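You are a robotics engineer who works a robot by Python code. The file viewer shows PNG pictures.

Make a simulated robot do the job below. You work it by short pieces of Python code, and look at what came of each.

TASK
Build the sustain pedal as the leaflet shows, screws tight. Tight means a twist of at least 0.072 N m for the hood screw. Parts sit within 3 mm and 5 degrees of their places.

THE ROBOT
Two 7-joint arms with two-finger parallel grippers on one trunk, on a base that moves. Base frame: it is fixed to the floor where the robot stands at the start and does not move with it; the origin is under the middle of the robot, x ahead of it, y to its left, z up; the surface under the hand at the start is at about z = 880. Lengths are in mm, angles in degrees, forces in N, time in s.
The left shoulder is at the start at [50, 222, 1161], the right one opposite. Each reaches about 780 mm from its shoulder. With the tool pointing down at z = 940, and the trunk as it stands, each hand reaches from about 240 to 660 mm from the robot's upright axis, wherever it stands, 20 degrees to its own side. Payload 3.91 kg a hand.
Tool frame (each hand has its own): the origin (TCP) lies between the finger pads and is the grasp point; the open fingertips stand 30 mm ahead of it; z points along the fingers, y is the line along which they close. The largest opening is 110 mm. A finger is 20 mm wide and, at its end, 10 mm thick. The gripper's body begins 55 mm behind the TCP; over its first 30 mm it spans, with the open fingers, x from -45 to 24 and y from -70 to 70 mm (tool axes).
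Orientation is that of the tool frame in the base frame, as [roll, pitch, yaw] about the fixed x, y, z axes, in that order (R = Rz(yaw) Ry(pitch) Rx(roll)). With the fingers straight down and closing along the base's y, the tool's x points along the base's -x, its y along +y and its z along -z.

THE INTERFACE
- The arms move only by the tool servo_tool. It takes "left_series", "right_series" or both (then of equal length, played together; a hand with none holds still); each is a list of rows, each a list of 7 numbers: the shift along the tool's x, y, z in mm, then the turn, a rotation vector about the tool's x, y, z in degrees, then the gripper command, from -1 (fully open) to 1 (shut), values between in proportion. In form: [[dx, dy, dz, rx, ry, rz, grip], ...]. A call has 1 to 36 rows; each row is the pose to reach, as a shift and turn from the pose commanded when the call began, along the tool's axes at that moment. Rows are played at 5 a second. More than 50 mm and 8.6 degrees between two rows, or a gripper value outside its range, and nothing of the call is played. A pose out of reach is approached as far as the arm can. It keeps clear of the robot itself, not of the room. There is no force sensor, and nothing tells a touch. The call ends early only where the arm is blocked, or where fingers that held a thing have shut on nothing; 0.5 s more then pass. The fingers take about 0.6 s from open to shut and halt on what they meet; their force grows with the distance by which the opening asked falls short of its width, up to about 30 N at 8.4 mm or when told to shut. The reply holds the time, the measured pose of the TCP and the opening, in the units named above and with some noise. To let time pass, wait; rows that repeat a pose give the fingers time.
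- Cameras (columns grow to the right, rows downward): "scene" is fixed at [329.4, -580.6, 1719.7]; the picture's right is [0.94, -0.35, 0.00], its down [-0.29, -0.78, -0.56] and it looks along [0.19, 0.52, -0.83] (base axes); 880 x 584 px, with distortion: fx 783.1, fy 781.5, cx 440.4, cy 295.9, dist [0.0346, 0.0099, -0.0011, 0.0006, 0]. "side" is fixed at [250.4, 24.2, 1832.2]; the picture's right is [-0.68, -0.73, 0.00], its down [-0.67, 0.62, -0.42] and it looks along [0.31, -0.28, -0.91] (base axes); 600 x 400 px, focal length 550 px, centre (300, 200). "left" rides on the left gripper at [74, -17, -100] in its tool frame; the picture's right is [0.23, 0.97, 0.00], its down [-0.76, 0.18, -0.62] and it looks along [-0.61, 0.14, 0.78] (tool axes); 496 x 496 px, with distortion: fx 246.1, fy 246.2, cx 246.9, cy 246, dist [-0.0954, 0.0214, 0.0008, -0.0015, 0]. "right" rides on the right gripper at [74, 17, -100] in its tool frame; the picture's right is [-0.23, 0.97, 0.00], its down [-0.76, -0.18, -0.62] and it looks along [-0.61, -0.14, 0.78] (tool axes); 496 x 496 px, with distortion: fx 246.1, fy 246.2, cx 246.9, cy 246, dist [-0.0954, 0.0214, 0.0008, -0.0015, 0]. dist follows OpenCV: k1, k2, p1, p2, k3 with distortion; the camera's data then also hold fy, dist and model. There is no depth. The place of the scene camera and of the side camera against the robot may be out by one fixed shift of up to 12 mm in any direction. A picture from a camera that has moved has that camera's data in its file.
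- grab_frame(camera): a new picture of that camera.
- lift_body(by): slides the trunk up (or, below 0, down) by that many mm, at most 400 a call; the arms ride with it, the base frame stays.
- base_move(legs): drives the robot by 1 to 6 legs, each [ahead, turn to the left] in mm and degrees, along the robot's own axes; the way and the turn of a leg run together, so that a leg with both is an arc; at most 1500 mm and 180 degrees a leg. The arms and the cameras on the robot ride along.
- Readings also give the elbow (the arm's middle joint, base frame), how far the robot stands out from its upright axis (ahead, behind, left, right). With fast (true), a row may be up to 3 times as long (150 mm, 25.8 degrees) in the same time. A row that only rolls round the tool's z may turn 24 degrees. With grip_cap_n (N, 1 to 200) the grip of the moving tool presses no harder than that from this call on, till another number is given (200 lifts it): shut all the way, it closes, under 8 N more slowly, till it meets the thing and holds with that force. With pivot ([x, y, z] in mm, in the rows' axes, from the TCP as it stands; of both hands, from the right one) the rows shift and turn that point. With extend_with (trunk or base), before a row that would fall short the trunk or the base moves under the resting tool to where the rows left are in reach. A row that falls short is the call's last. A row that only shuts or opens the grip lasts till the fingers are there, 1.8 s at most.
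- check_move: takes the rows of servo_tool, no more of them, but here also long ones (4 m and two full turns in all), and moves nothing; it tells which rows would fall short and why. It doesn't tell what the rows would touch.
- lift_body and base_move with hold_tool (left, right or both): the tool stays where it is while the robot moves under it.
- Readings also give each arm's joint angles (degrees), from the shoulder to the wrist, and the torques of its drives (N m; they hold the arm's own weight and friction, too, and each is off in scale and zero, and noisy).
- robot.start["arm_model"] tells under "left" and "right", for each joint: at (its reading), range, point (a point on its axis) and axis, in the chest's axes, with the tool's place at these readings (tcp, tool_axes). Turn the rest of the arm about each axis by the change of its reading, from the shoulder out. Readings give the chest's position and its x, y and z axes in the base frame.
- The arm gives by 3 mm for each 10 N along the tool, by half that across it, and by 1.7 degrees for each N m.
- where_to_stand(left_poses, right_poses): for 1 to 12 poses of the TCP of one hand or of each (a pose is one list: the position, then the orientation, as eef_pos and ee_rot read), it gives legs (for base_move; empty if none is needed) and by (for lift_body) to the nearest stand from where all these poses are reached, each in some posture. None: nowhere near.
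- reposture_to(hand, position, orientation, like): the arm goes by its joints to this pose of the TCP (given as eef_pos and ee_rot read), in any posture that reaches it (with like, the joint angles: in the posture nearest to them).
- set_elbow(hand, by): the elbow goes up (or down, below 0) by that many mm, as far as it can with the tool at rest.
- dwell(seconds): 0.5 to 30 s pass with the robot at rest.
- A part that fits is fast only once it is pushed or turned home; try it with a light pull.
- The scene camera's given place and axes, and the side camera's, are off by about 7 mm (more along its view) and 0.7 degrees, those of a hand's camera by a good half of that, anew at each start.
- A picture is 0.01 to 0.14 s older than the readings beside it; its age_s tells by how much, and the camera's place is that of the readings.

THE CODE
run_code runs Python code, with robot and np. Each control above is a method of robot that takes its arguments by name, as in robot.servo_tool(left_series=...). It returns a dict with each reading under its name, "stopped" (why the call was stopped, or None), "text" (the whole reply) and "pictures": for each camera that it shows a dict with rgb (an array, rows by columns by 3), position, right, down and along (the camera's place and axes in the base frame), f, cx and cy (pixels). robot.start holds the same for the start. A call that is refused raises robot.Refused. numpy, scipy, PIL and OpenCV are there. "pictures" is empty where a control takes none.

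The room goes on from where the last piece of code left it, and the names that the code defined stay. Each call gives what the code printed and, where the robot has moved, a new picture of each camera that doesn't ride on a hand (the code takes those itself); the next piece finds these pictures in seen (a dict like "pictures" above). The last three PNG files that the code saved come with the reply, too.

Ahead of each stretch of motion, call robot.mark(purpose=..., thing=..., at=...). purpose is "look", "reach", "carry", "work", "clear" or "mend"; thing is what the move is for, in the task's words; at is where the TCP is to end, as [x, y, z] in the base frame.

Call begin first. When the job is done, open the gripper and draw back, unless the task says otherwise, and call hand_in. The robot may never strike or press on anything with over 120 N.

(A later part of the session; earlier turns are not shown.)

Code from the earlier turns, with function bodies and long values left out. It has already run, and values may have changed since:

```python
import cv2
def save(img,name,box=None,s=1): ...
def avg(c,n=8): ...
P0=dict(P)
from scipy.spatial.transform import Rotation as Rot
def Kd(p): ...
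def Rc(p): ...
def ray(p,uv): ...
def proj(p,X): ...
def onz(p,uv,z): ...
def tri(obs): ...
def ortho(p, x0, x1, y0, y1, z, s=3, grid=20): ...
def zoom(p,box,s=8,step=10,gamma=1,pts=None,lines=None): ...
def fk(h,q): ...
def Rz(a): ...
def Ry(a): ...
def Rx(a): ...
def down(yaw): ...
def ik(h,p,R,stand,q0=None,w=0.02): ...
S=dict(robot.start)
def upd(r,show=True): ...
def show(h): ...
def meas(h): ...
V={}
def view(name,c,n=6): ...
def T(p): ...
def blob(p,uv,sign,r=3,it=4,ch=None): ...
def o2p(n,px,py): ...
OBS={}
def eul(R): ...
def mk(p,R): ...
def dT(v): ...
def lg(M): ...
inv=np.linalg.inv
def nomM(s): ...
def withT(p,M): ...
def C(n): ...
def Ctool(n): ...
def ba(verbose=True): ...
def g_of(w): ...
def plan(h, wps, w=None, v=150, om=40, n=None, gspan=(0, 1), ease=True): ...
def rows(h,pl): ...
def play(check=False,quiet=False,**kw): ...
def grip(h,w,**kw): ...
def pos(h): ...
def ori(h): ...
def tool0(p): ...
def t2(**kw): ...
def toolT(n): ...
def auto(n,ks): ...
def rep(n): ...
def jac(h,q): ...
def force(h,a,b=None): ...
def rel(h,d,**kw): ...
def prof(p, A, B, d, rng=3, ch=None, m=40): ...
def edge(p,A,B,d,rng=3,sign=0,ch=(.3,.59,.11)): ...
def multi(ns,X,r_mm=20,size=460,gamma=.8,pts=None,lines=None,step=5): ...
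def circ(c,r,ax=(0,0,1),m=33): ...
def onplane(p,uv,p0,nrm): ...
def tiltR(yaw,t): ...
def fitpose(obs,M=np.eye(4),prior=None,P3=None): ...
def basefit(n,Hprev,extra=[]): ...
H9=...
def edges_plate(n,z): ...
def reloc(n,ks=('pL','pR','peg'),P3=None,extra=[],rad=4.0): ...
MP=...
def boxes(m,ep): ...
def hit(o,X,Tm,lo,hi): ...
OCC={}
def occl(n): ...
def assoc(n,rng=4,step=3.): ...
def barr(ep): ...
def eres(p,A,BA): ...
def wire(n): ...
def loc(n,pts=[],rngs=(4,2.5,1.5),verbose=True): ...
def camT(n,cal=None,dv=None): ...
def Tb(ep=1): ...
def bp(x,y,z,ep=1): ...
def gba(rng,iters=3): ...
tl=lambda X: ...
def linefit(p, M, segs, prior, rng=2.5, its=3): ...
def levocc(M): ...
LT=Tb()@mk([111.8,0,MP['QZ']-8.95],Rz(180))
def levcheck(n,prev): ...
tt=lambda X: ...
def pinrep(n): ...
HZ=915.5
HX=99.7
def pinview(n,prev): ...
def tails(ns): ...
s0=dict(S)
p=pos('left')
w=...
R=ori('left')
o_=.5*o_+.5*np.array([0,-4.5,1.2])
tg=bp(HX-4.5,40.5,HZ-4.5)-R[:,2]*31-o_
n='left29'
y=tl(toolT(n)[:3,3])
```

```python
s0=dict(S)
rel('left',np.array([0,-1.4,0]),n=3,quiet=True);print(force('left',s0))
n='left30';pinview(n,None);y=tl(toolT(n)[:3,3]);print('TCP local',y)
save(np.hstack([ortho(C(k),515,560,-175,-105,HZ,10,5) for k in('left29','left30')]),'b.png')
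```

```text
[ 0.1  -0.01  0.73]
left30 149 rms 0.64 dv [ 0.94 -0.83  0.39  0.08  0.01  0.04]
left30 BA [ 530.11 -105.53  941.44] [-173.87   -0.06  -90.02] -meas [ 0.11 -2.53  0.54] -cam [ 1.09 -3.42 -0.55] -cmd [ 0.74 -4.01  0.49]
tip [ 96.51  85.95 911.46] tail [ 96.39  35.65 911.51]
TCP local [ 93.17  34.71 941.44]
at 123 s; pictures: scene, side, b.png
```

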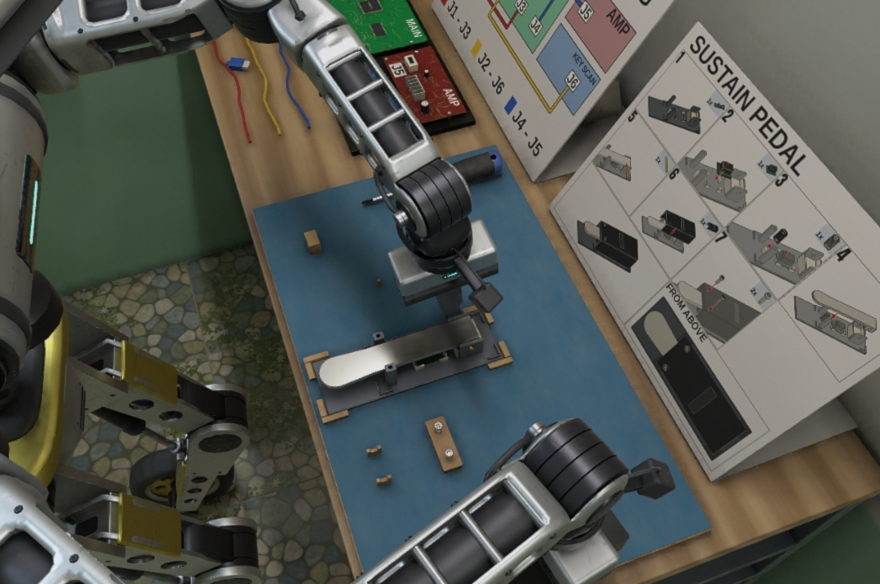

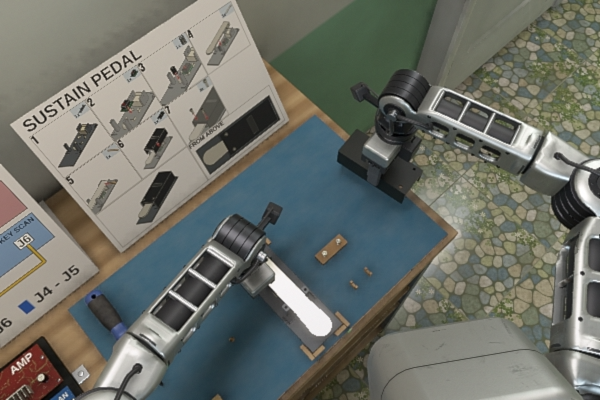

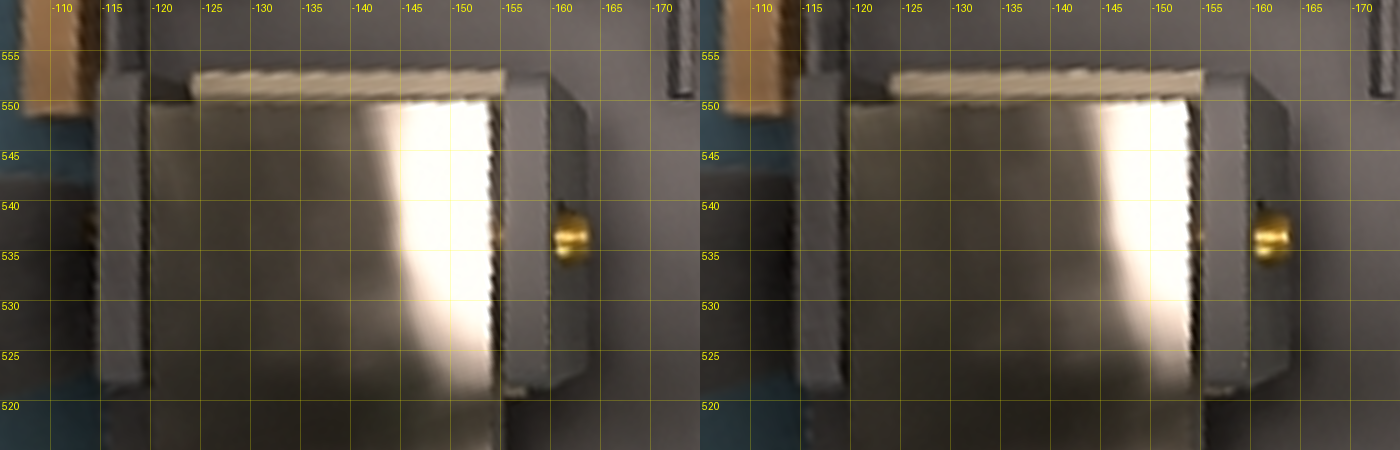

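```python
rel('left',np.array([0,-1.3,0]),n=3,quiet=True);print(force('left',s0))
n='left31';pinview(n,None);y=tl(toolT(n)[:3,3]);print('TCP local',y)
save(np.hstack([ortho(C(k),515,585,-190,-105,HZ,8,5) for k in('left30','left31')]),'b.png')
```

```text
[ 0.53 -0.3  -0.25]
left31 145 rms 0.67 dv [ 1.6  -1.16 -0.03  0.05  0.02  0.02]
left31 BA [ 529.78 -107.76  942.54] [-173.9    -0.06  -90.02] -meas [ 1.08 -3.16  0.04] -cam [ 1.16 -3.64  0.5 ] -cmd [ 0.42 -4.93  1.6 ]
tip [ 96.15  83.72 912.56] tail [ 96.05  33.42 912.61]
TCP local [ 92.84  32.49 942.54]
at 123 s; pictures: scene, side, b.png
```

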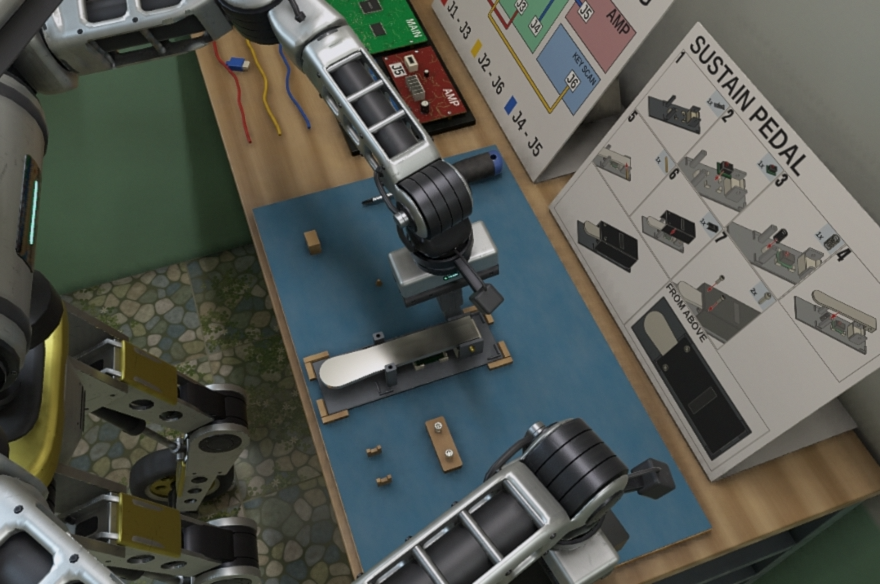

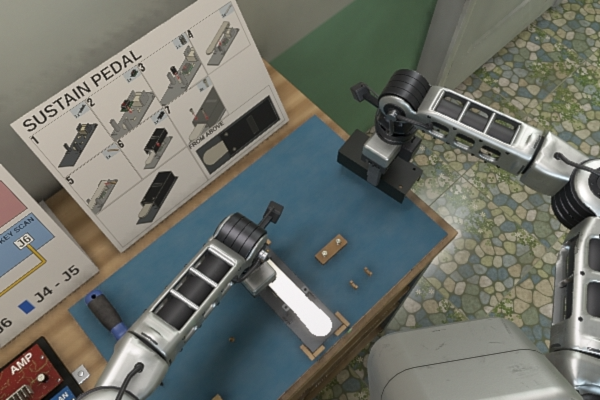

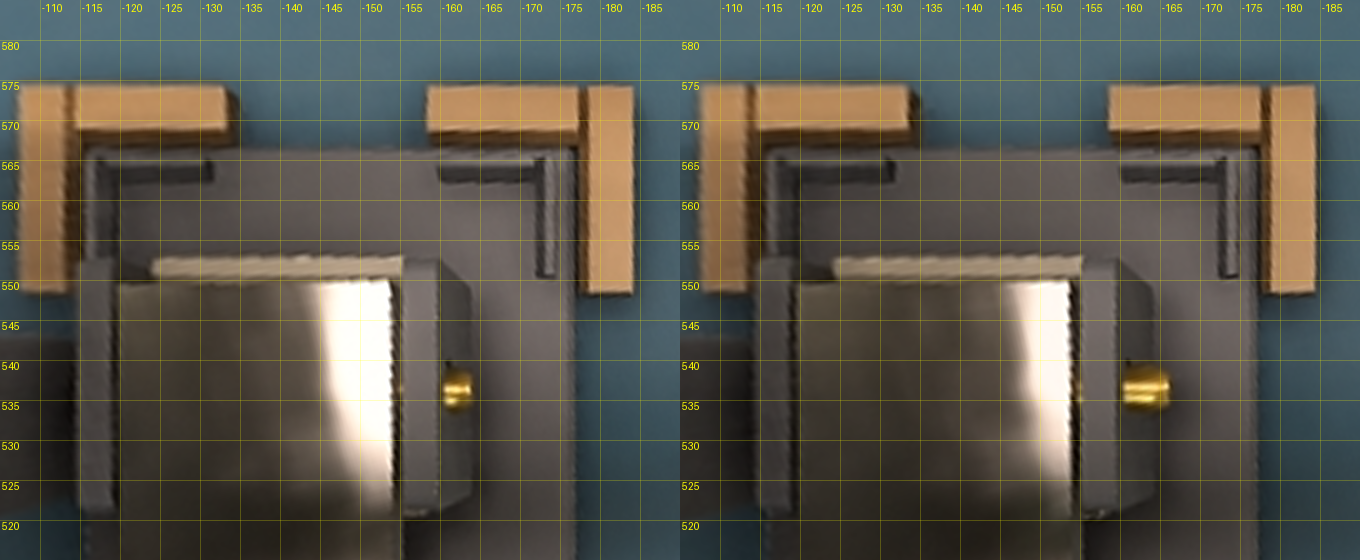

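```python
robot.mark(purpose='clear',thing='pin',at=[585,112,1000])
p=pos('left')
play(left=plan('left',[(p+[0,6,3],None),(p+[3,25,35],Ry(-5)@down(262)),([590,114,985],down(180))],v=120,om=41,w=46,gspan=(.2,1)))
n='left32';view(n,'left',6);view('scene32','scene');view('side32','side')
# hood in the right hand: origin between its holes on top, x toward its back
loc('right18');loc('right19');rep('right19')
for n,uvs in[('right18',[(233.5,267.7),(288,258.7)]),('right19',[(229.5,290),(293,280.3)])]: print(onz(C(n),uvs,930.4))
HS=[([s,y,0],[s+15,y,0],[0,np.sign(y),0],-1) for s in(5,75,95,110) for y in(-30,30) if not(y<0 and s==75)]+[([130,y,0],[130,y+15,0],[1,0,0],-1) for y in(-24,9)]
MH=mk([513.2,-321.3,930.4],Rz(90))
for n in['right18','right19']: Mx=linefit(C(n),MH,HS,[2,2,.3,.2,.2,1])
HH=inv(toolT('right19'))@Mx;print(lg(HH))
save(np.hstack([ortho(C(k),515,560,-175,-105,HZ,10,5) for k in('scene32','side32')]),'b.png')
save(zoom(V['left32'],(170,20,330,290),5,10,0.6),'a.png')
save(np.hstack([zoom(V[k],(110,20,320,310),3,20,0.6,pts=proj(Ctool(k),[(HH@[x,y,0,1])[:3] for x,y in[(0,22),(0,-22),(130,30),(130,-30)]])) for k in('right19','right24')]),'c.png')
```

```text
left t 126.6 pos [589.6, 112.2, 983.8] rot [-179.6, 0.1, -180.0] w 45.8 
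  q [102.1, 34.8, -106.6, 80.2, -78.4, 82.1, -128.4] tq [12.92, -2.1, 5.72, -1.29, 0.07, 0.02, 0.06] chest [44.2, -3.7, 1160.9]
  meas-cmd [-0.4 -1.8 -1.2] [-0.4 -0.1 -0. ]
right18 59 rms 0.68 dv [ 0.92  0.53  0.26 -0.03  0.03 -0.14]
right19 35 rms 0.56 dv [ 1.05  0.54  0.13  0.01 -0.06 -0.05]
right19 BA [ 513.59 -271.68  944.7 ] [179.96   0.18  89.95] -meas [ 0.69  1.42 -0.4 ] -cam [-0.26  1.76  0.73] -cmd [ 0.79  0.32 -0.3 ]
[[ 491.   -320.9   930.4 ]
 [ 534.66 -321.22  930.4 ]]
[[ 491.69 -319.88  930.4 ]
 [ 535.18 -320.24  930.4 ]]
res [ 0.1 -0.1  0. ] d [-0.07  0.18 -0.    0.   -0.   -0.16]
res [ 0.1 -0.1 -0. ] d [ 0.18  0.09  0.    0.   -0.   -0.21]
[ -49.39   -0.45   14.45 -179.96   -0.26    0.28]
at 127 s; pictures: scene, side, b.png, a.png, c.png
```

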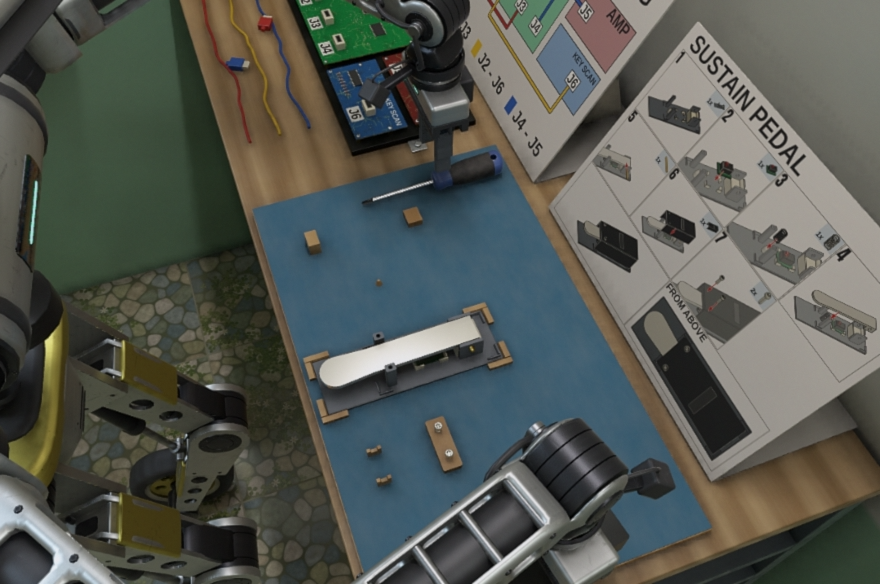

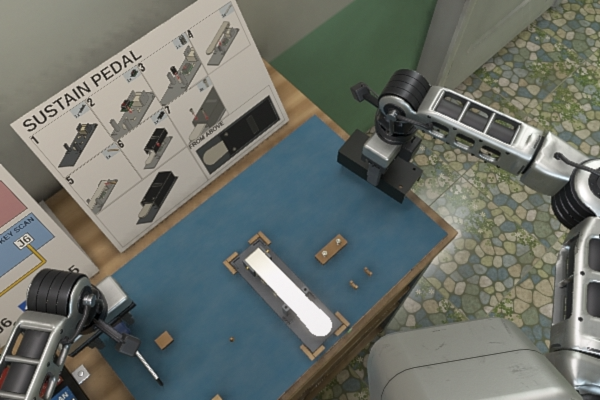

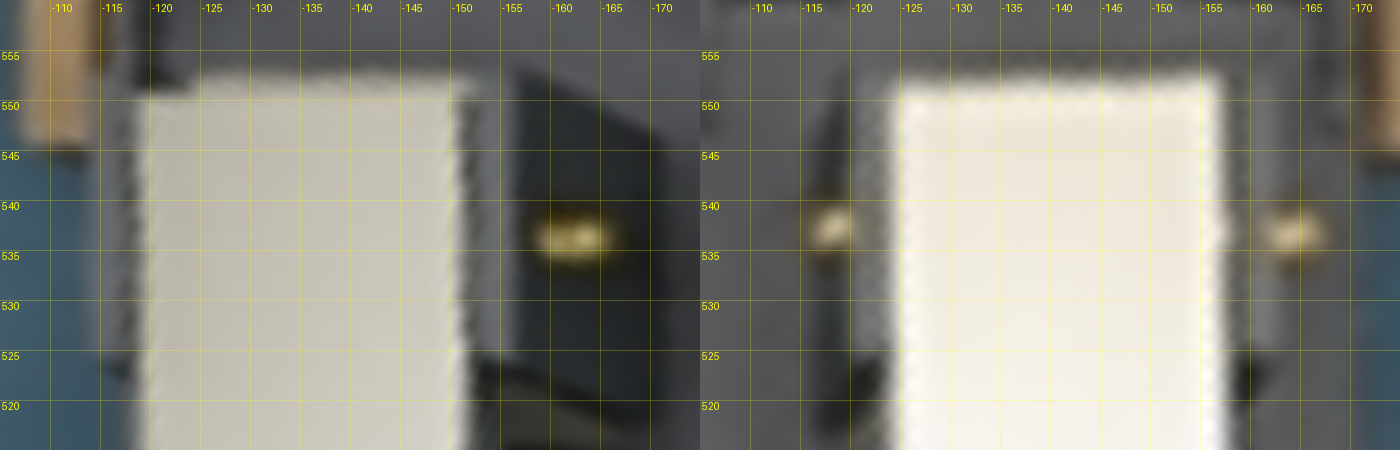

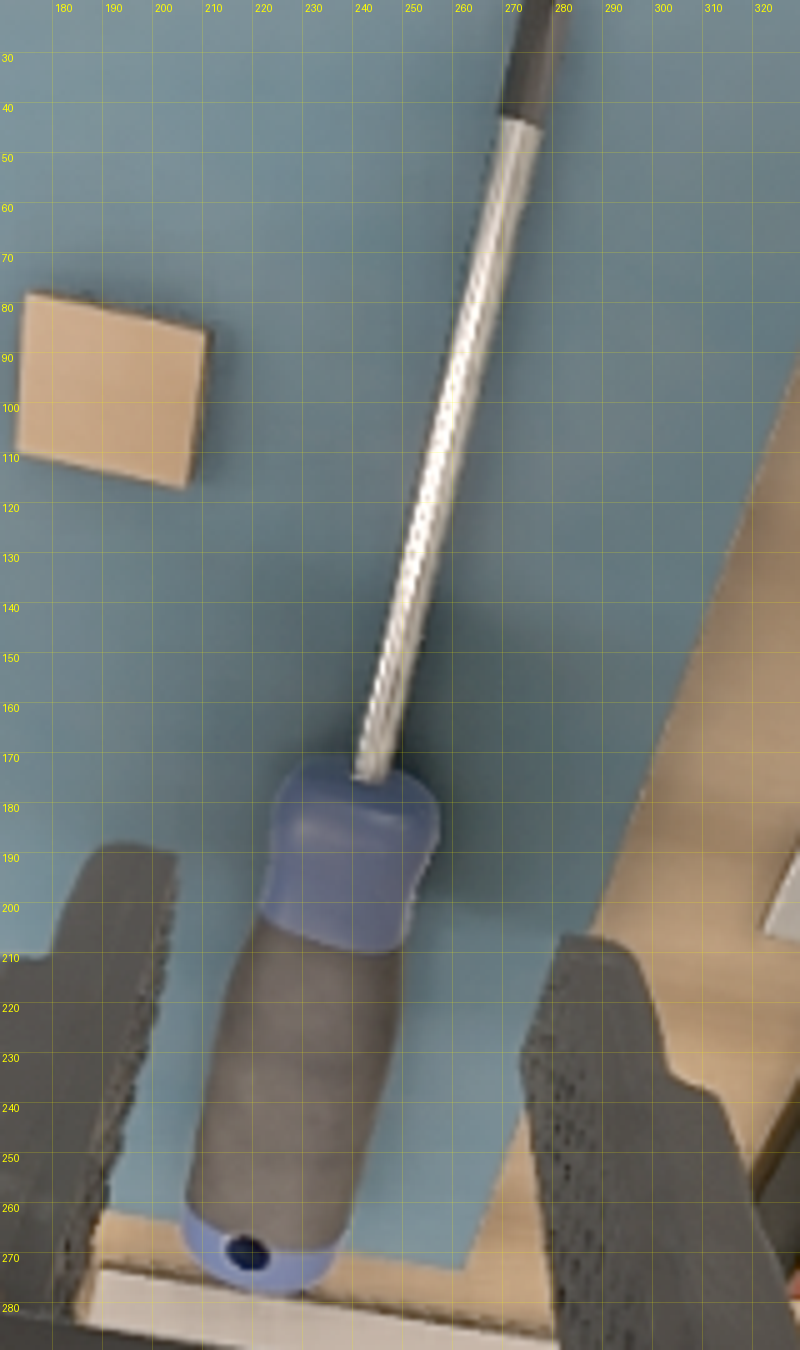

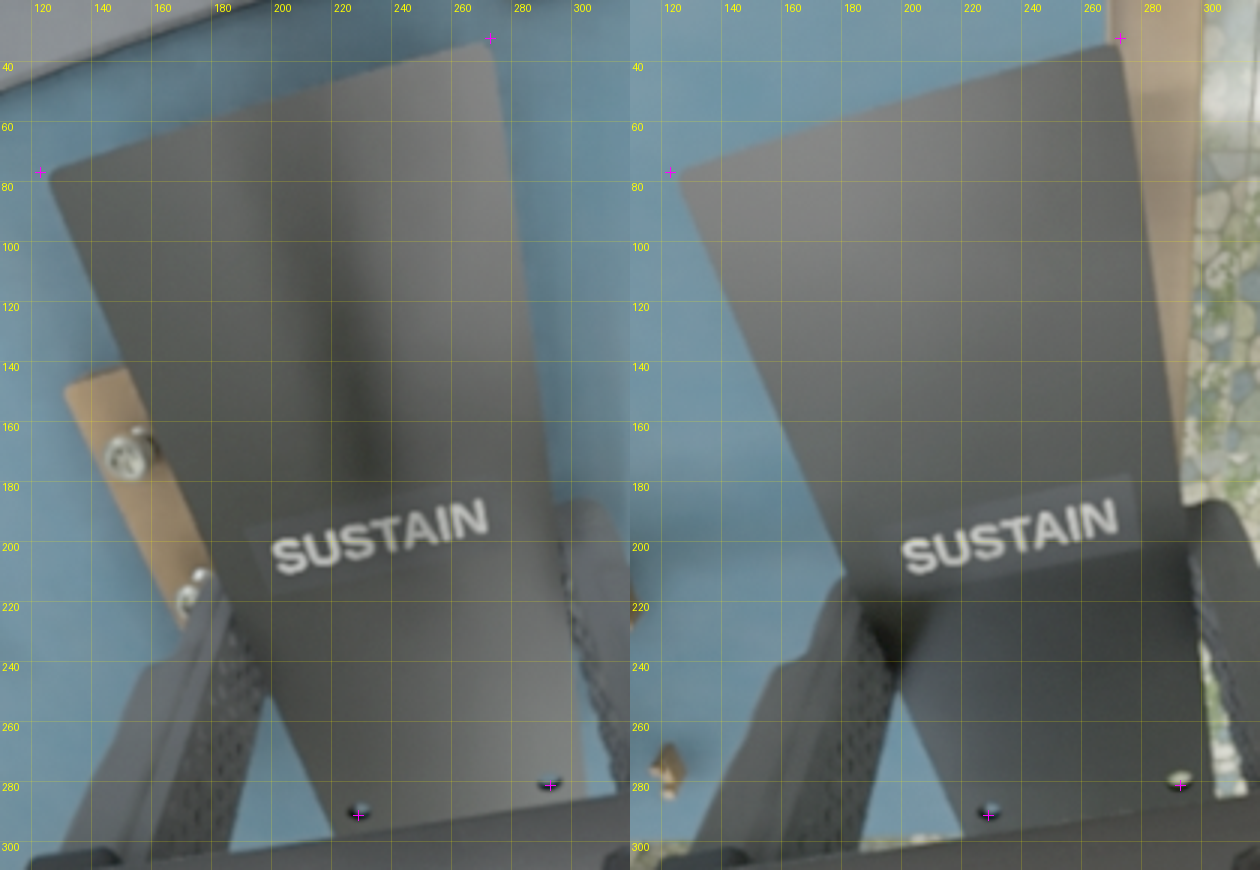

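```python
q=onplane(Ctool('right24'),[(125.3,77.3),(272.8,33.3),(229.7,290.1),(292.8,280.0)],[0,0,14.45],[0,0,1]);print(q)
print('hood front',onz(C('right18'),[(228.5,282),(299.5,270.3),(154.5,88.5),(270,56)],930.4))
print('guides',[tl(onz(C('left9'),uv,897.5)) for uv in[(214,58.5),(328,86.5)]],[tl(onz(C('left4'),uv,897.5)) for uv in[(373,107),(339,171.5)]])
h0=(q[2]+q[3])/2;h1=(q[0]+q[1])/2;a=np.degrees(np.arctan2(*(h1-h0)[[1,0]]))
HH=mk(h0-[.4,0,0],Rz(a)@Rx(180));print(a)
HT=Tb()@mk([0,0,934.2],np.eye(3));Tt=HT@inv(HH);pt=Tt[:3,3];Rt=Tt[:3,:3];print(pt)
robot.mark(purpose='carry',thing='hood',at=pt.tolist())
play(right=plan('right',[([493,-290,1012],down(5)),(pt+[0,-12,60],Rt),(pt+[0,0,43],None)],v=120))
n='right33';view(n,'right',4);view('scene33','scene',4);view('side33','side',4)
def hoodocc(M): return [(M,[-16,-32,-42],[133,32,1.5])]
OCC[n]=levocc(LT)+hoodocc(toolT(n)@HH);loc(n);rep(n)
def hoodrep(n):
    M=toolT(n)@HH;print('hood vs target',M[:3,3]-HT[:3,3],'back',(M@[130,0,0,1]-HT@[130,0,0,1])[:3],np.degrees(Rot.from_matrix(M[:3,:3]@HT[:3,:3].T).as_rotvec()));return M
M=hoodrep(n)
save(zoom(V[n],(60,0,400,320),3.5,20,0.6,lines=wire(n),pts=assoc(n,1.5)['uv']),'a.png')
```

```text
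[[ 80.42 -29.45  14.45]
 [ 80.33  29.81  14.45]
 [-48.32 -21.77  14.45]
 [-48.16  21.52  14.45]]
hood front [[ 482.63 -335.87  930.4 ]
 [ 542.26 -335.79  930.4 ]
 [ 483.69 -191.47  930.4 ]
 [ 543.44 -191.62  930.4 ]]
guides [array([-17.52, -30.36, 897.5 ]), array([-18.56,  30.61, 897.5 ])] [array([132.35, -17.19, 897.5 ]), array([131.89,  16.49, 897.5 ])]
0.1360427621823219
[ 485.64 -140.34  948.65]
right t 129.7 pos [484.3, -139.4, 992.6] rot [180.0, -0.1, 0.5] w 59.7 
  q [95.4, 24.9, -93.1, 92.8, -85.3, 88.9, 59.0] tq [11.0, 0.28, 5.23, -0.28, -0.12, -0.08, 0.01] chest [43.5, -2.6, 1160.9]
  meas-cmd [-1.34  0.94  0.95] [ 0.   -0.1   0.26]
right33 121 rms 0.46 dv [ 0.4   0.75 -0.24 -0.11  0.05 -0.04]
right33 BA [ 485.23 -140.39  992.42] [179.9   -0.11   0.37] -meas [ 0.93 -0.99 -0.18] -cam [ 0.94 -1.63  0.01] -cmd [-0.41 -0.05  0.77]
hood vs target [-0.38 -0.19 43.68] back [-0.38  0.1  43.93] [-0.1  -0.11  0.13]
at 130 s; pictures: scene, side, a.png
```

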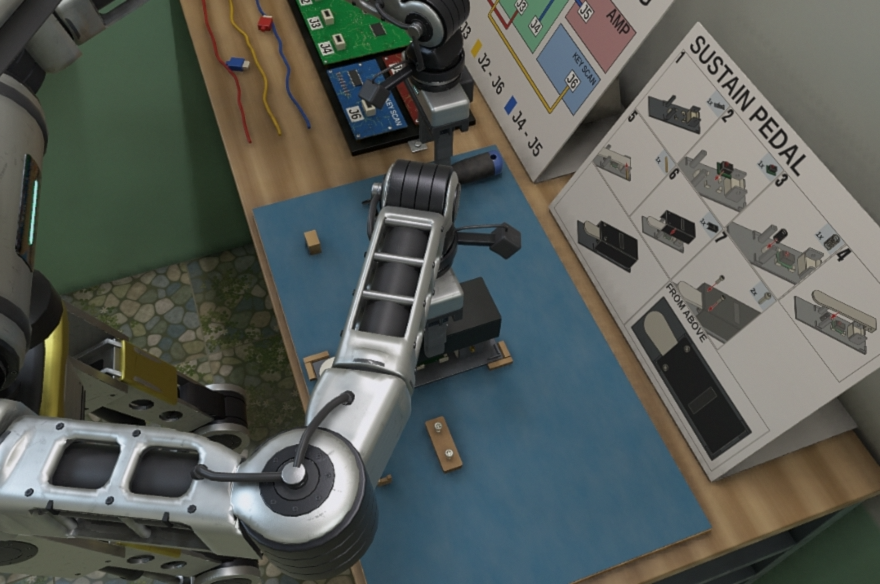

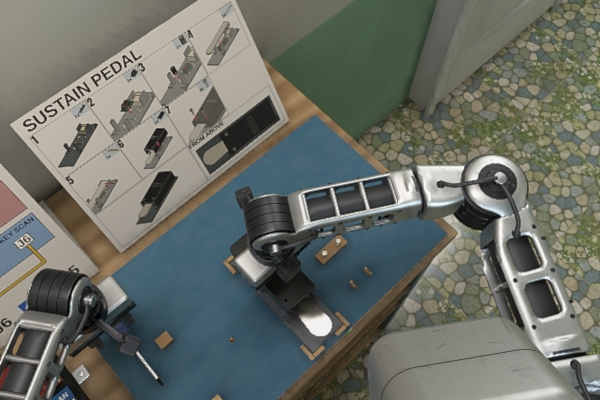

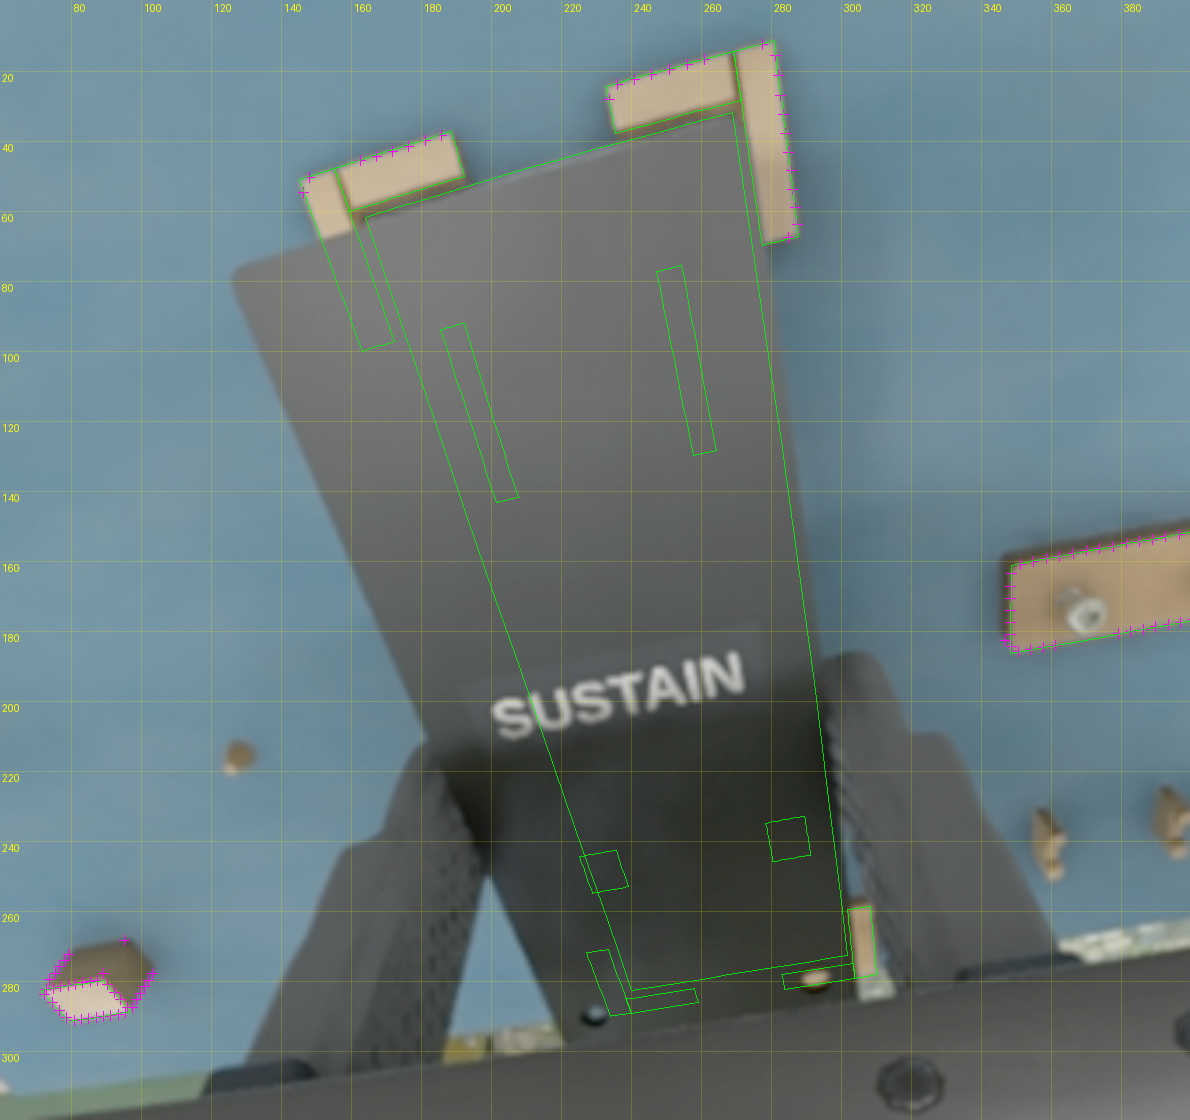

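```python
s0=dict(S);k=34
for zt in(34,7,-.3):
    e=M[:3,3]-HT[:3,3]; e[1]=((M@[57,0,0,1])-(HT@[57,0,0,1]))[1]
    rel('right',np.array([-.7*e[0],-.7*e[1],zt-e[2]]),v=25 if zt>0 else 12,quiet=True)
    F=force('right',s0);print('F',F)
    n='right%d'%k;k+=1;view(n,'right',4);OCC[n]=levocc(LT)+hoodocc(toolT(n)@HH);loc(n);rep(n);M=hoodrep(n)
    if np.linalg.norm(F)>3.5 or M[2,3]-HT[2,3]>zt+2.5: break
save(np.hstack([zoom(V[k_],(100,0,330,310),3,20,0.6) for k_ in('right33',n)]),'a.png')
```

```text
F [-0.16  0.22 -0.8 ]
right34 111 rms 0.42 dv [ 0.74  1.47 -0.03 -0.01  0.1  -0.  ]
right34 BA [ 486.28 -141.07  981.5 ] [180.    -0.19   0.36] -meas [ 1.08 -1.87 -0.1 ] -cam [ 0.83 -2.04  1.32] -cmd [ 0.37 -0.78 -0.47]
hood vs target [ 0.68 -0.84 32.69] back [ 0.68 -0.57 33.12] [-0.   -0.19  0.12]
F [-0.12 -0.77 -0.81]
right35 96 rms 0.45 dv [ 0.82  1.07  0.15 -0.04  0.11 -0.05]
right35 BA [ 485.9  -141.07  956.07] [179.97  -0.22   0.34] -meas [ 1.1  -0.67 -0.13] -cam [ 1.01 -1.42 -0.07] -cmd [ 0.47 -1.28 -0.21]
hood vs target [ 0.32 -0.82  7.23] back [ 0.31 -0.6   7.73] [-0.03 -0.22  0.1 ]
F [ 0.69  0.29 -4.42]
right36 89 rms 0.37 dv [ 1.01  1.6  -1.32 -0.06  0.12 -0.01]
right36 BA [ 486.3  -140.94  952.  ] [179.88  -0.52   0.26] -meas [ 0.7  -1.74 -0.3 ] -cam [ 1.44 -1.2   0.77] -cmd [ 1.1  -1.66  3.25]
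hood vs target [ 0.8  -0.64  2.9 ] back [ 0.79 -0.61  4.09] [-0.12 -0.52  0.02]
at 134 s; pictures: scene, side, a.png
```

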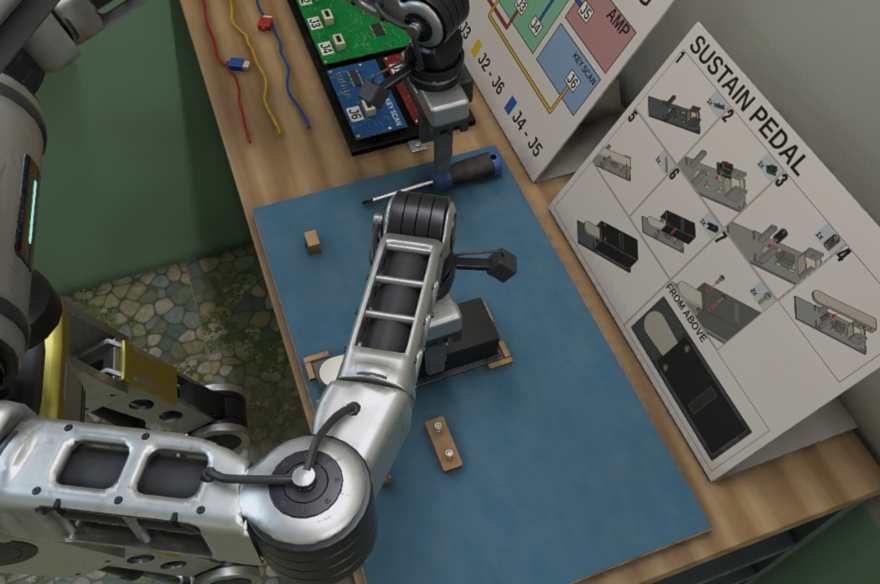

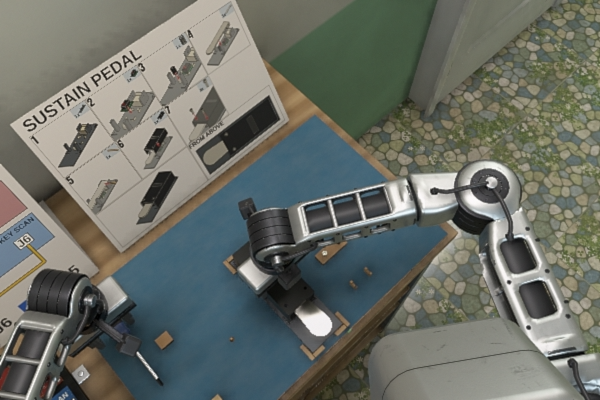

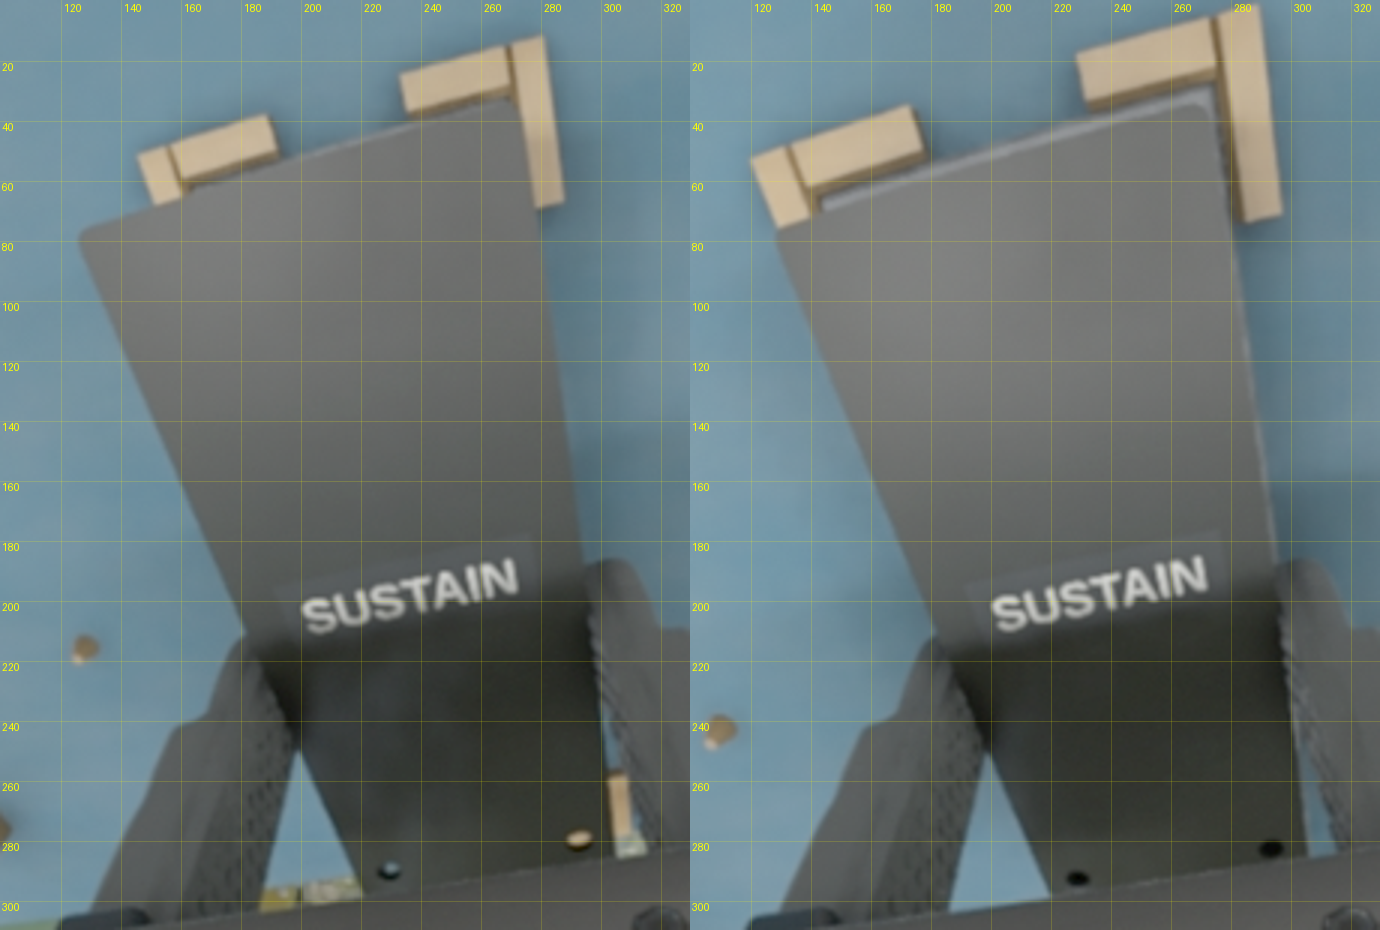

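```python
view('scene36','scene');view('side36','side')
HP={k:(inv(HH)@np.r_[v,1])[:3] for k,v in zip('abcd',q)}
def hoodfit(n,ua,ub):
    p=C(n);obs=[(p,'a',np.array(ua),.4),(p,'b',np.array(ub),.4),(p,'c',blob(p,(228.7,292.3),-1,4.5),.3),(p,'d',blob(p,(293.3,282.3),-1,4.5),.3)];print(obs[2][2],obs[3][2])
    M=fitpose(obs,toolT(n)@HH,prior=[.5,.3,1,.3,3,.3],P3=HP)
    print('hood vs target',M[:3,3]-HT[:3,3],'back',(M@[130,0,0,1]-HT@[130,0,0,1])[:3],np.degrees(Rot.from_matrix(M[:3,:3]@HT[:3,:3].T).as_rotvec()));return M
M=hoodfit('right36',(127.3,77.3),(272.3,33.7))
def hw(M): return [np.array([(M@[*c,1])[:3] for c in L]) for L in[[(-15,30,0),(129,30,0),(129,-30,0),(-15,-30,0),(-15,30,0)],[(-15,30,-40),(129,30,-40),(129,-30,-40),(-15,-30,-40),(-15,30,-40)]]]
save(np.hstack([multi(['scene36'],bp(75,-30,905),70,750,.45),multi(['side36'],bp(-5,0,910),50,750,.45)]),'a.png')
save(zoom(V['left9'],(195,45,345,150),9,10,0.6),'b.png')
```

```text
[228.88 292.39] [293.41 282.46]
res [-0.2 -0.7 -0.1  0.4  1.6  0.3 -0.9 -0.1  0.1  0.2  0.1 -0.3  0.6 -0.1]
hood vs target [ 0.84 -0.56  5.13] back [ 0.81 -0.58  2.1 ] [-0.21  1.33 -0.01]
at 134 s; pictures: a.png, b.png
```

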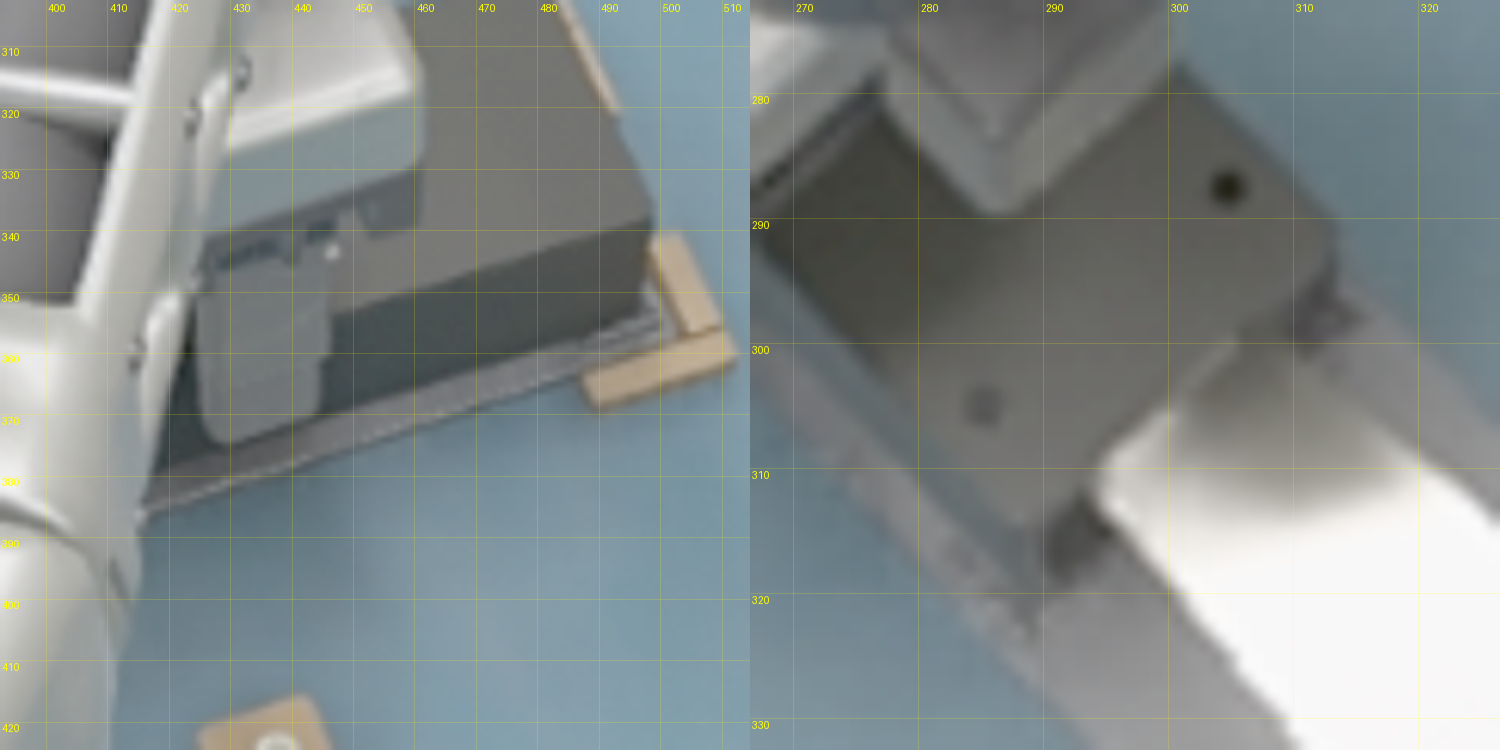

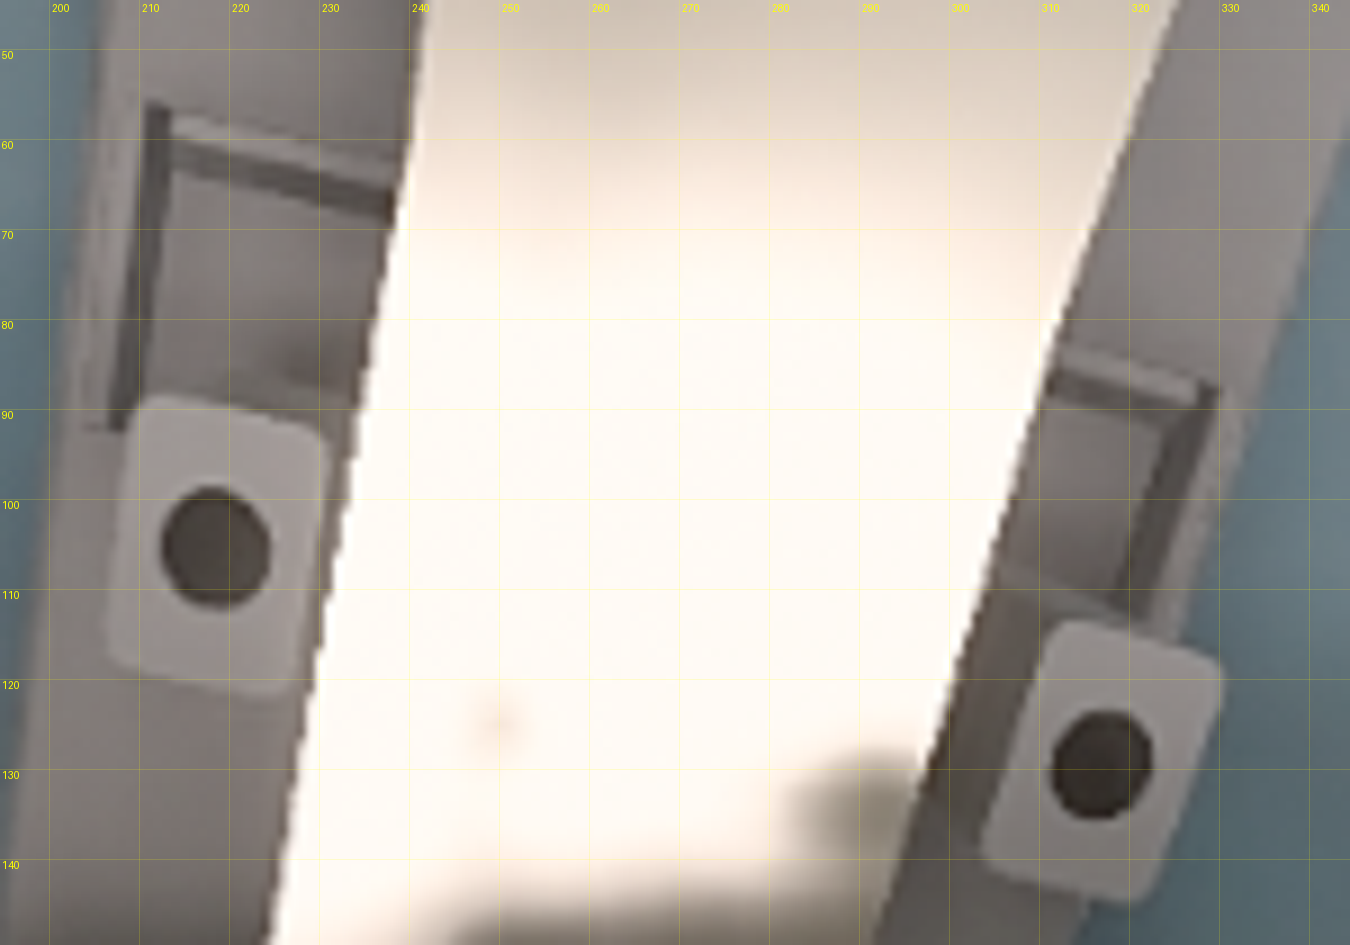

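```python
for c in('scene','side'):
    for k in('pL','pR'): print(c,k,[tl(onz(C(c+i),blob(V[c+i],OBS[c+'20',k],-1,2.5,6),MP['QZ'])) for i in('20','32')])
for z in(894,897,899):
    print(z,[ (nm,tl(onz(C('left9'),uv,z))[:2]) for nm,uv in[('Rin_top',(208.8,75)),('Rin_bot',(212,75)),('Rout',(205.3,75)),('Fin_top',(225,62.5)),('Fin_bot',(225,65.8)),('Fout',(225,59.7)),('Lin_top',(325.7,100)),('Lin_bot',(321.3,100))]])
save(np.hstack([multi(['left17'],bp(-10,-28,897),20,500,.5),multi(['right9'],(toolT('right9')@H9@[427,-112,897,1])[:3],20,500,.5),multi(['left26'],bp(125,-28,897),20,500,.5)]),'a.png')
M2=M
save(np.hstack([multi(['scene36'],bp(110,-20,915),35,750,.45,lines=hw(M)),multi(['side36'],bp(-5,0,910),50,750,.45,lines=hw(M))]),'b.png')
print([tl(onz(C('side36'),blob(V['side36'],uv,-1,2.5),M[2,3])) for uv in[(285,305),(304.8,287.5)]])
```

```text
scene pL [array([  0.01,  22.03, 932.48]), array([ -0.25,  22.12, 932.48])]
scene pR [array([  0.04, -21.9 , 932.48]), array([ -0.07, -21.87, 932.48])]
side pL [array([ -0.01,  21.96, 932.48]), array([ -0.01,  22.06, 932.48])]
side pR [array([ -0.01, -22.03, 932.48]), array([  0.03, -21.98, 932.48])]
894 [('Rin_top', array([ -9.64, -32.34])), ('Rin_bot', array([ -9.98, -30.68])), ('Rout', array([ -9.27, -34.17])), ('Fin_top', array([-17.03, -24.9 ])), ('Fin_bot', array([-15.56, -24.64])), ('Fout', array([-18.27, -25.11])), ('Lin_top', array([-12.06,  32.8 ])), ('Lin_bot', array([-11.45,  30.39]))]
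897 [('Rin_top', array([ -9.69, -31.96])), ('Rin_bot', array([-10.03, -30.33])), ('Rout', array([ -9.33, -33.75])), ('Fin_top', array([-16.95, -24.66])), ('Fin_bot', array([-15.5 , -24.41])), ('Fout', array([-18.16, -24.87])), ('Lin_top', array([-12.07,  31.92])), ('Lin_bot', array([-11.48,  29.55]))]
899 [('Rin_top', array([ -9.73, -31.71])), ('Rin_bot', array([-10.06, -30.09])), ('Rout', array([ -9.37, -33.47])), ('Fin_top', array([-16.89, -24.5 ])), ('Fin_bot', array([-15.46, -24.26])), ('Fout', array([-18.08, -24.71])), ('Lin_top', array([-12.08,  31.33])), ('Lin_bot', array([-11.49,  28.99]))]
[array([  1.1 ,  21.64, 939.33]), array([  0.66, -22.25, 939.33])]
at 134 s; pictures: a.png, b.png
```

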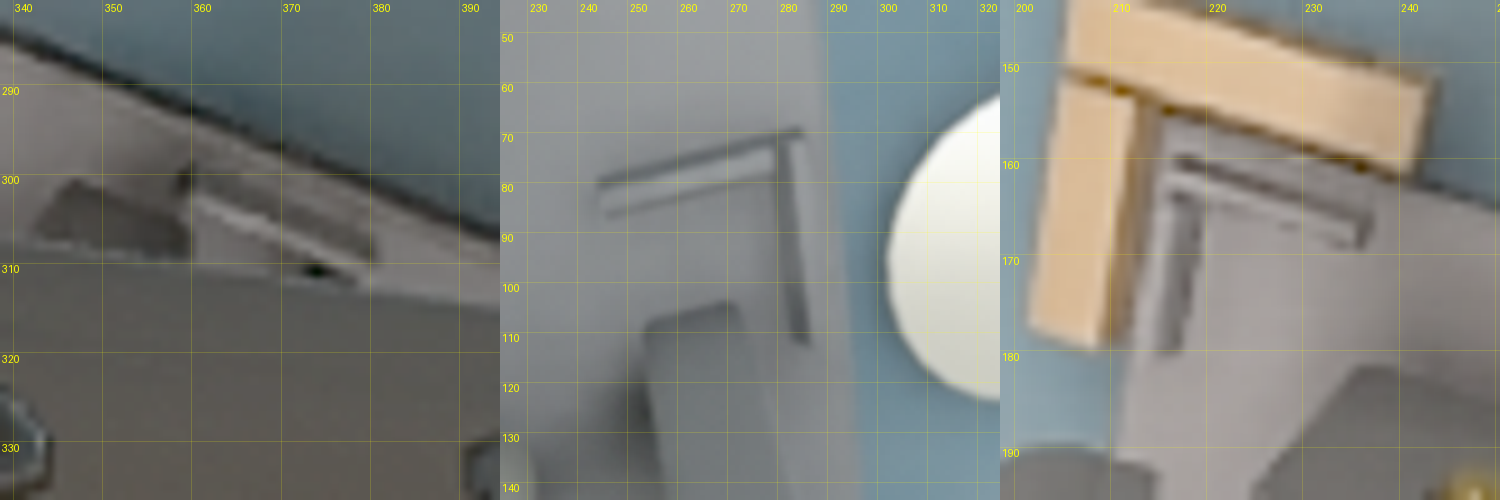

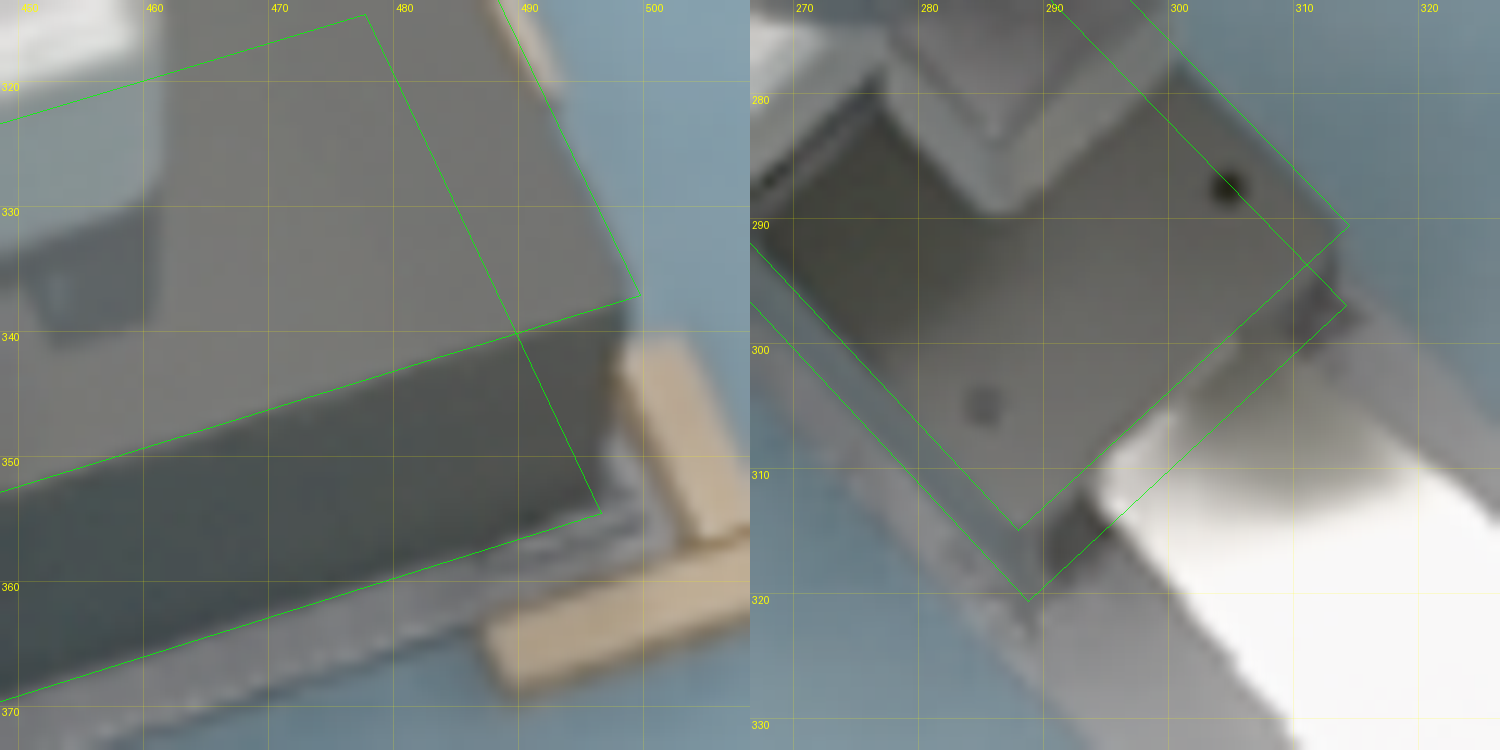

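```python
MH0=mk([512.9,-321.3,930.4],Rz(89.8))
ls=[np.array([(MH0@[-15,y,z,1])[:3] for y in(-30,-24)]) for z in(0,-10,-20,-30,-40)]
save(np.hstack([multi(['scene0'],(MH0@[-15,0,-15,1])[:3],45,750,.5,lines=ls),multi(['scene13'],(MH0@[-15,0,-15,1])[:3],45,750,.5)]),'a.png')
save(multi(['scene32','scene33','scene36'],bp(-70,0,920),30,500,.7),'b.png')
save(multi(['side32','side33','side36'],bp(-50,0,920),45,500,.9),'c.png')
```

```text
at 134 s; pictures: a.png, b.png, c.png
```

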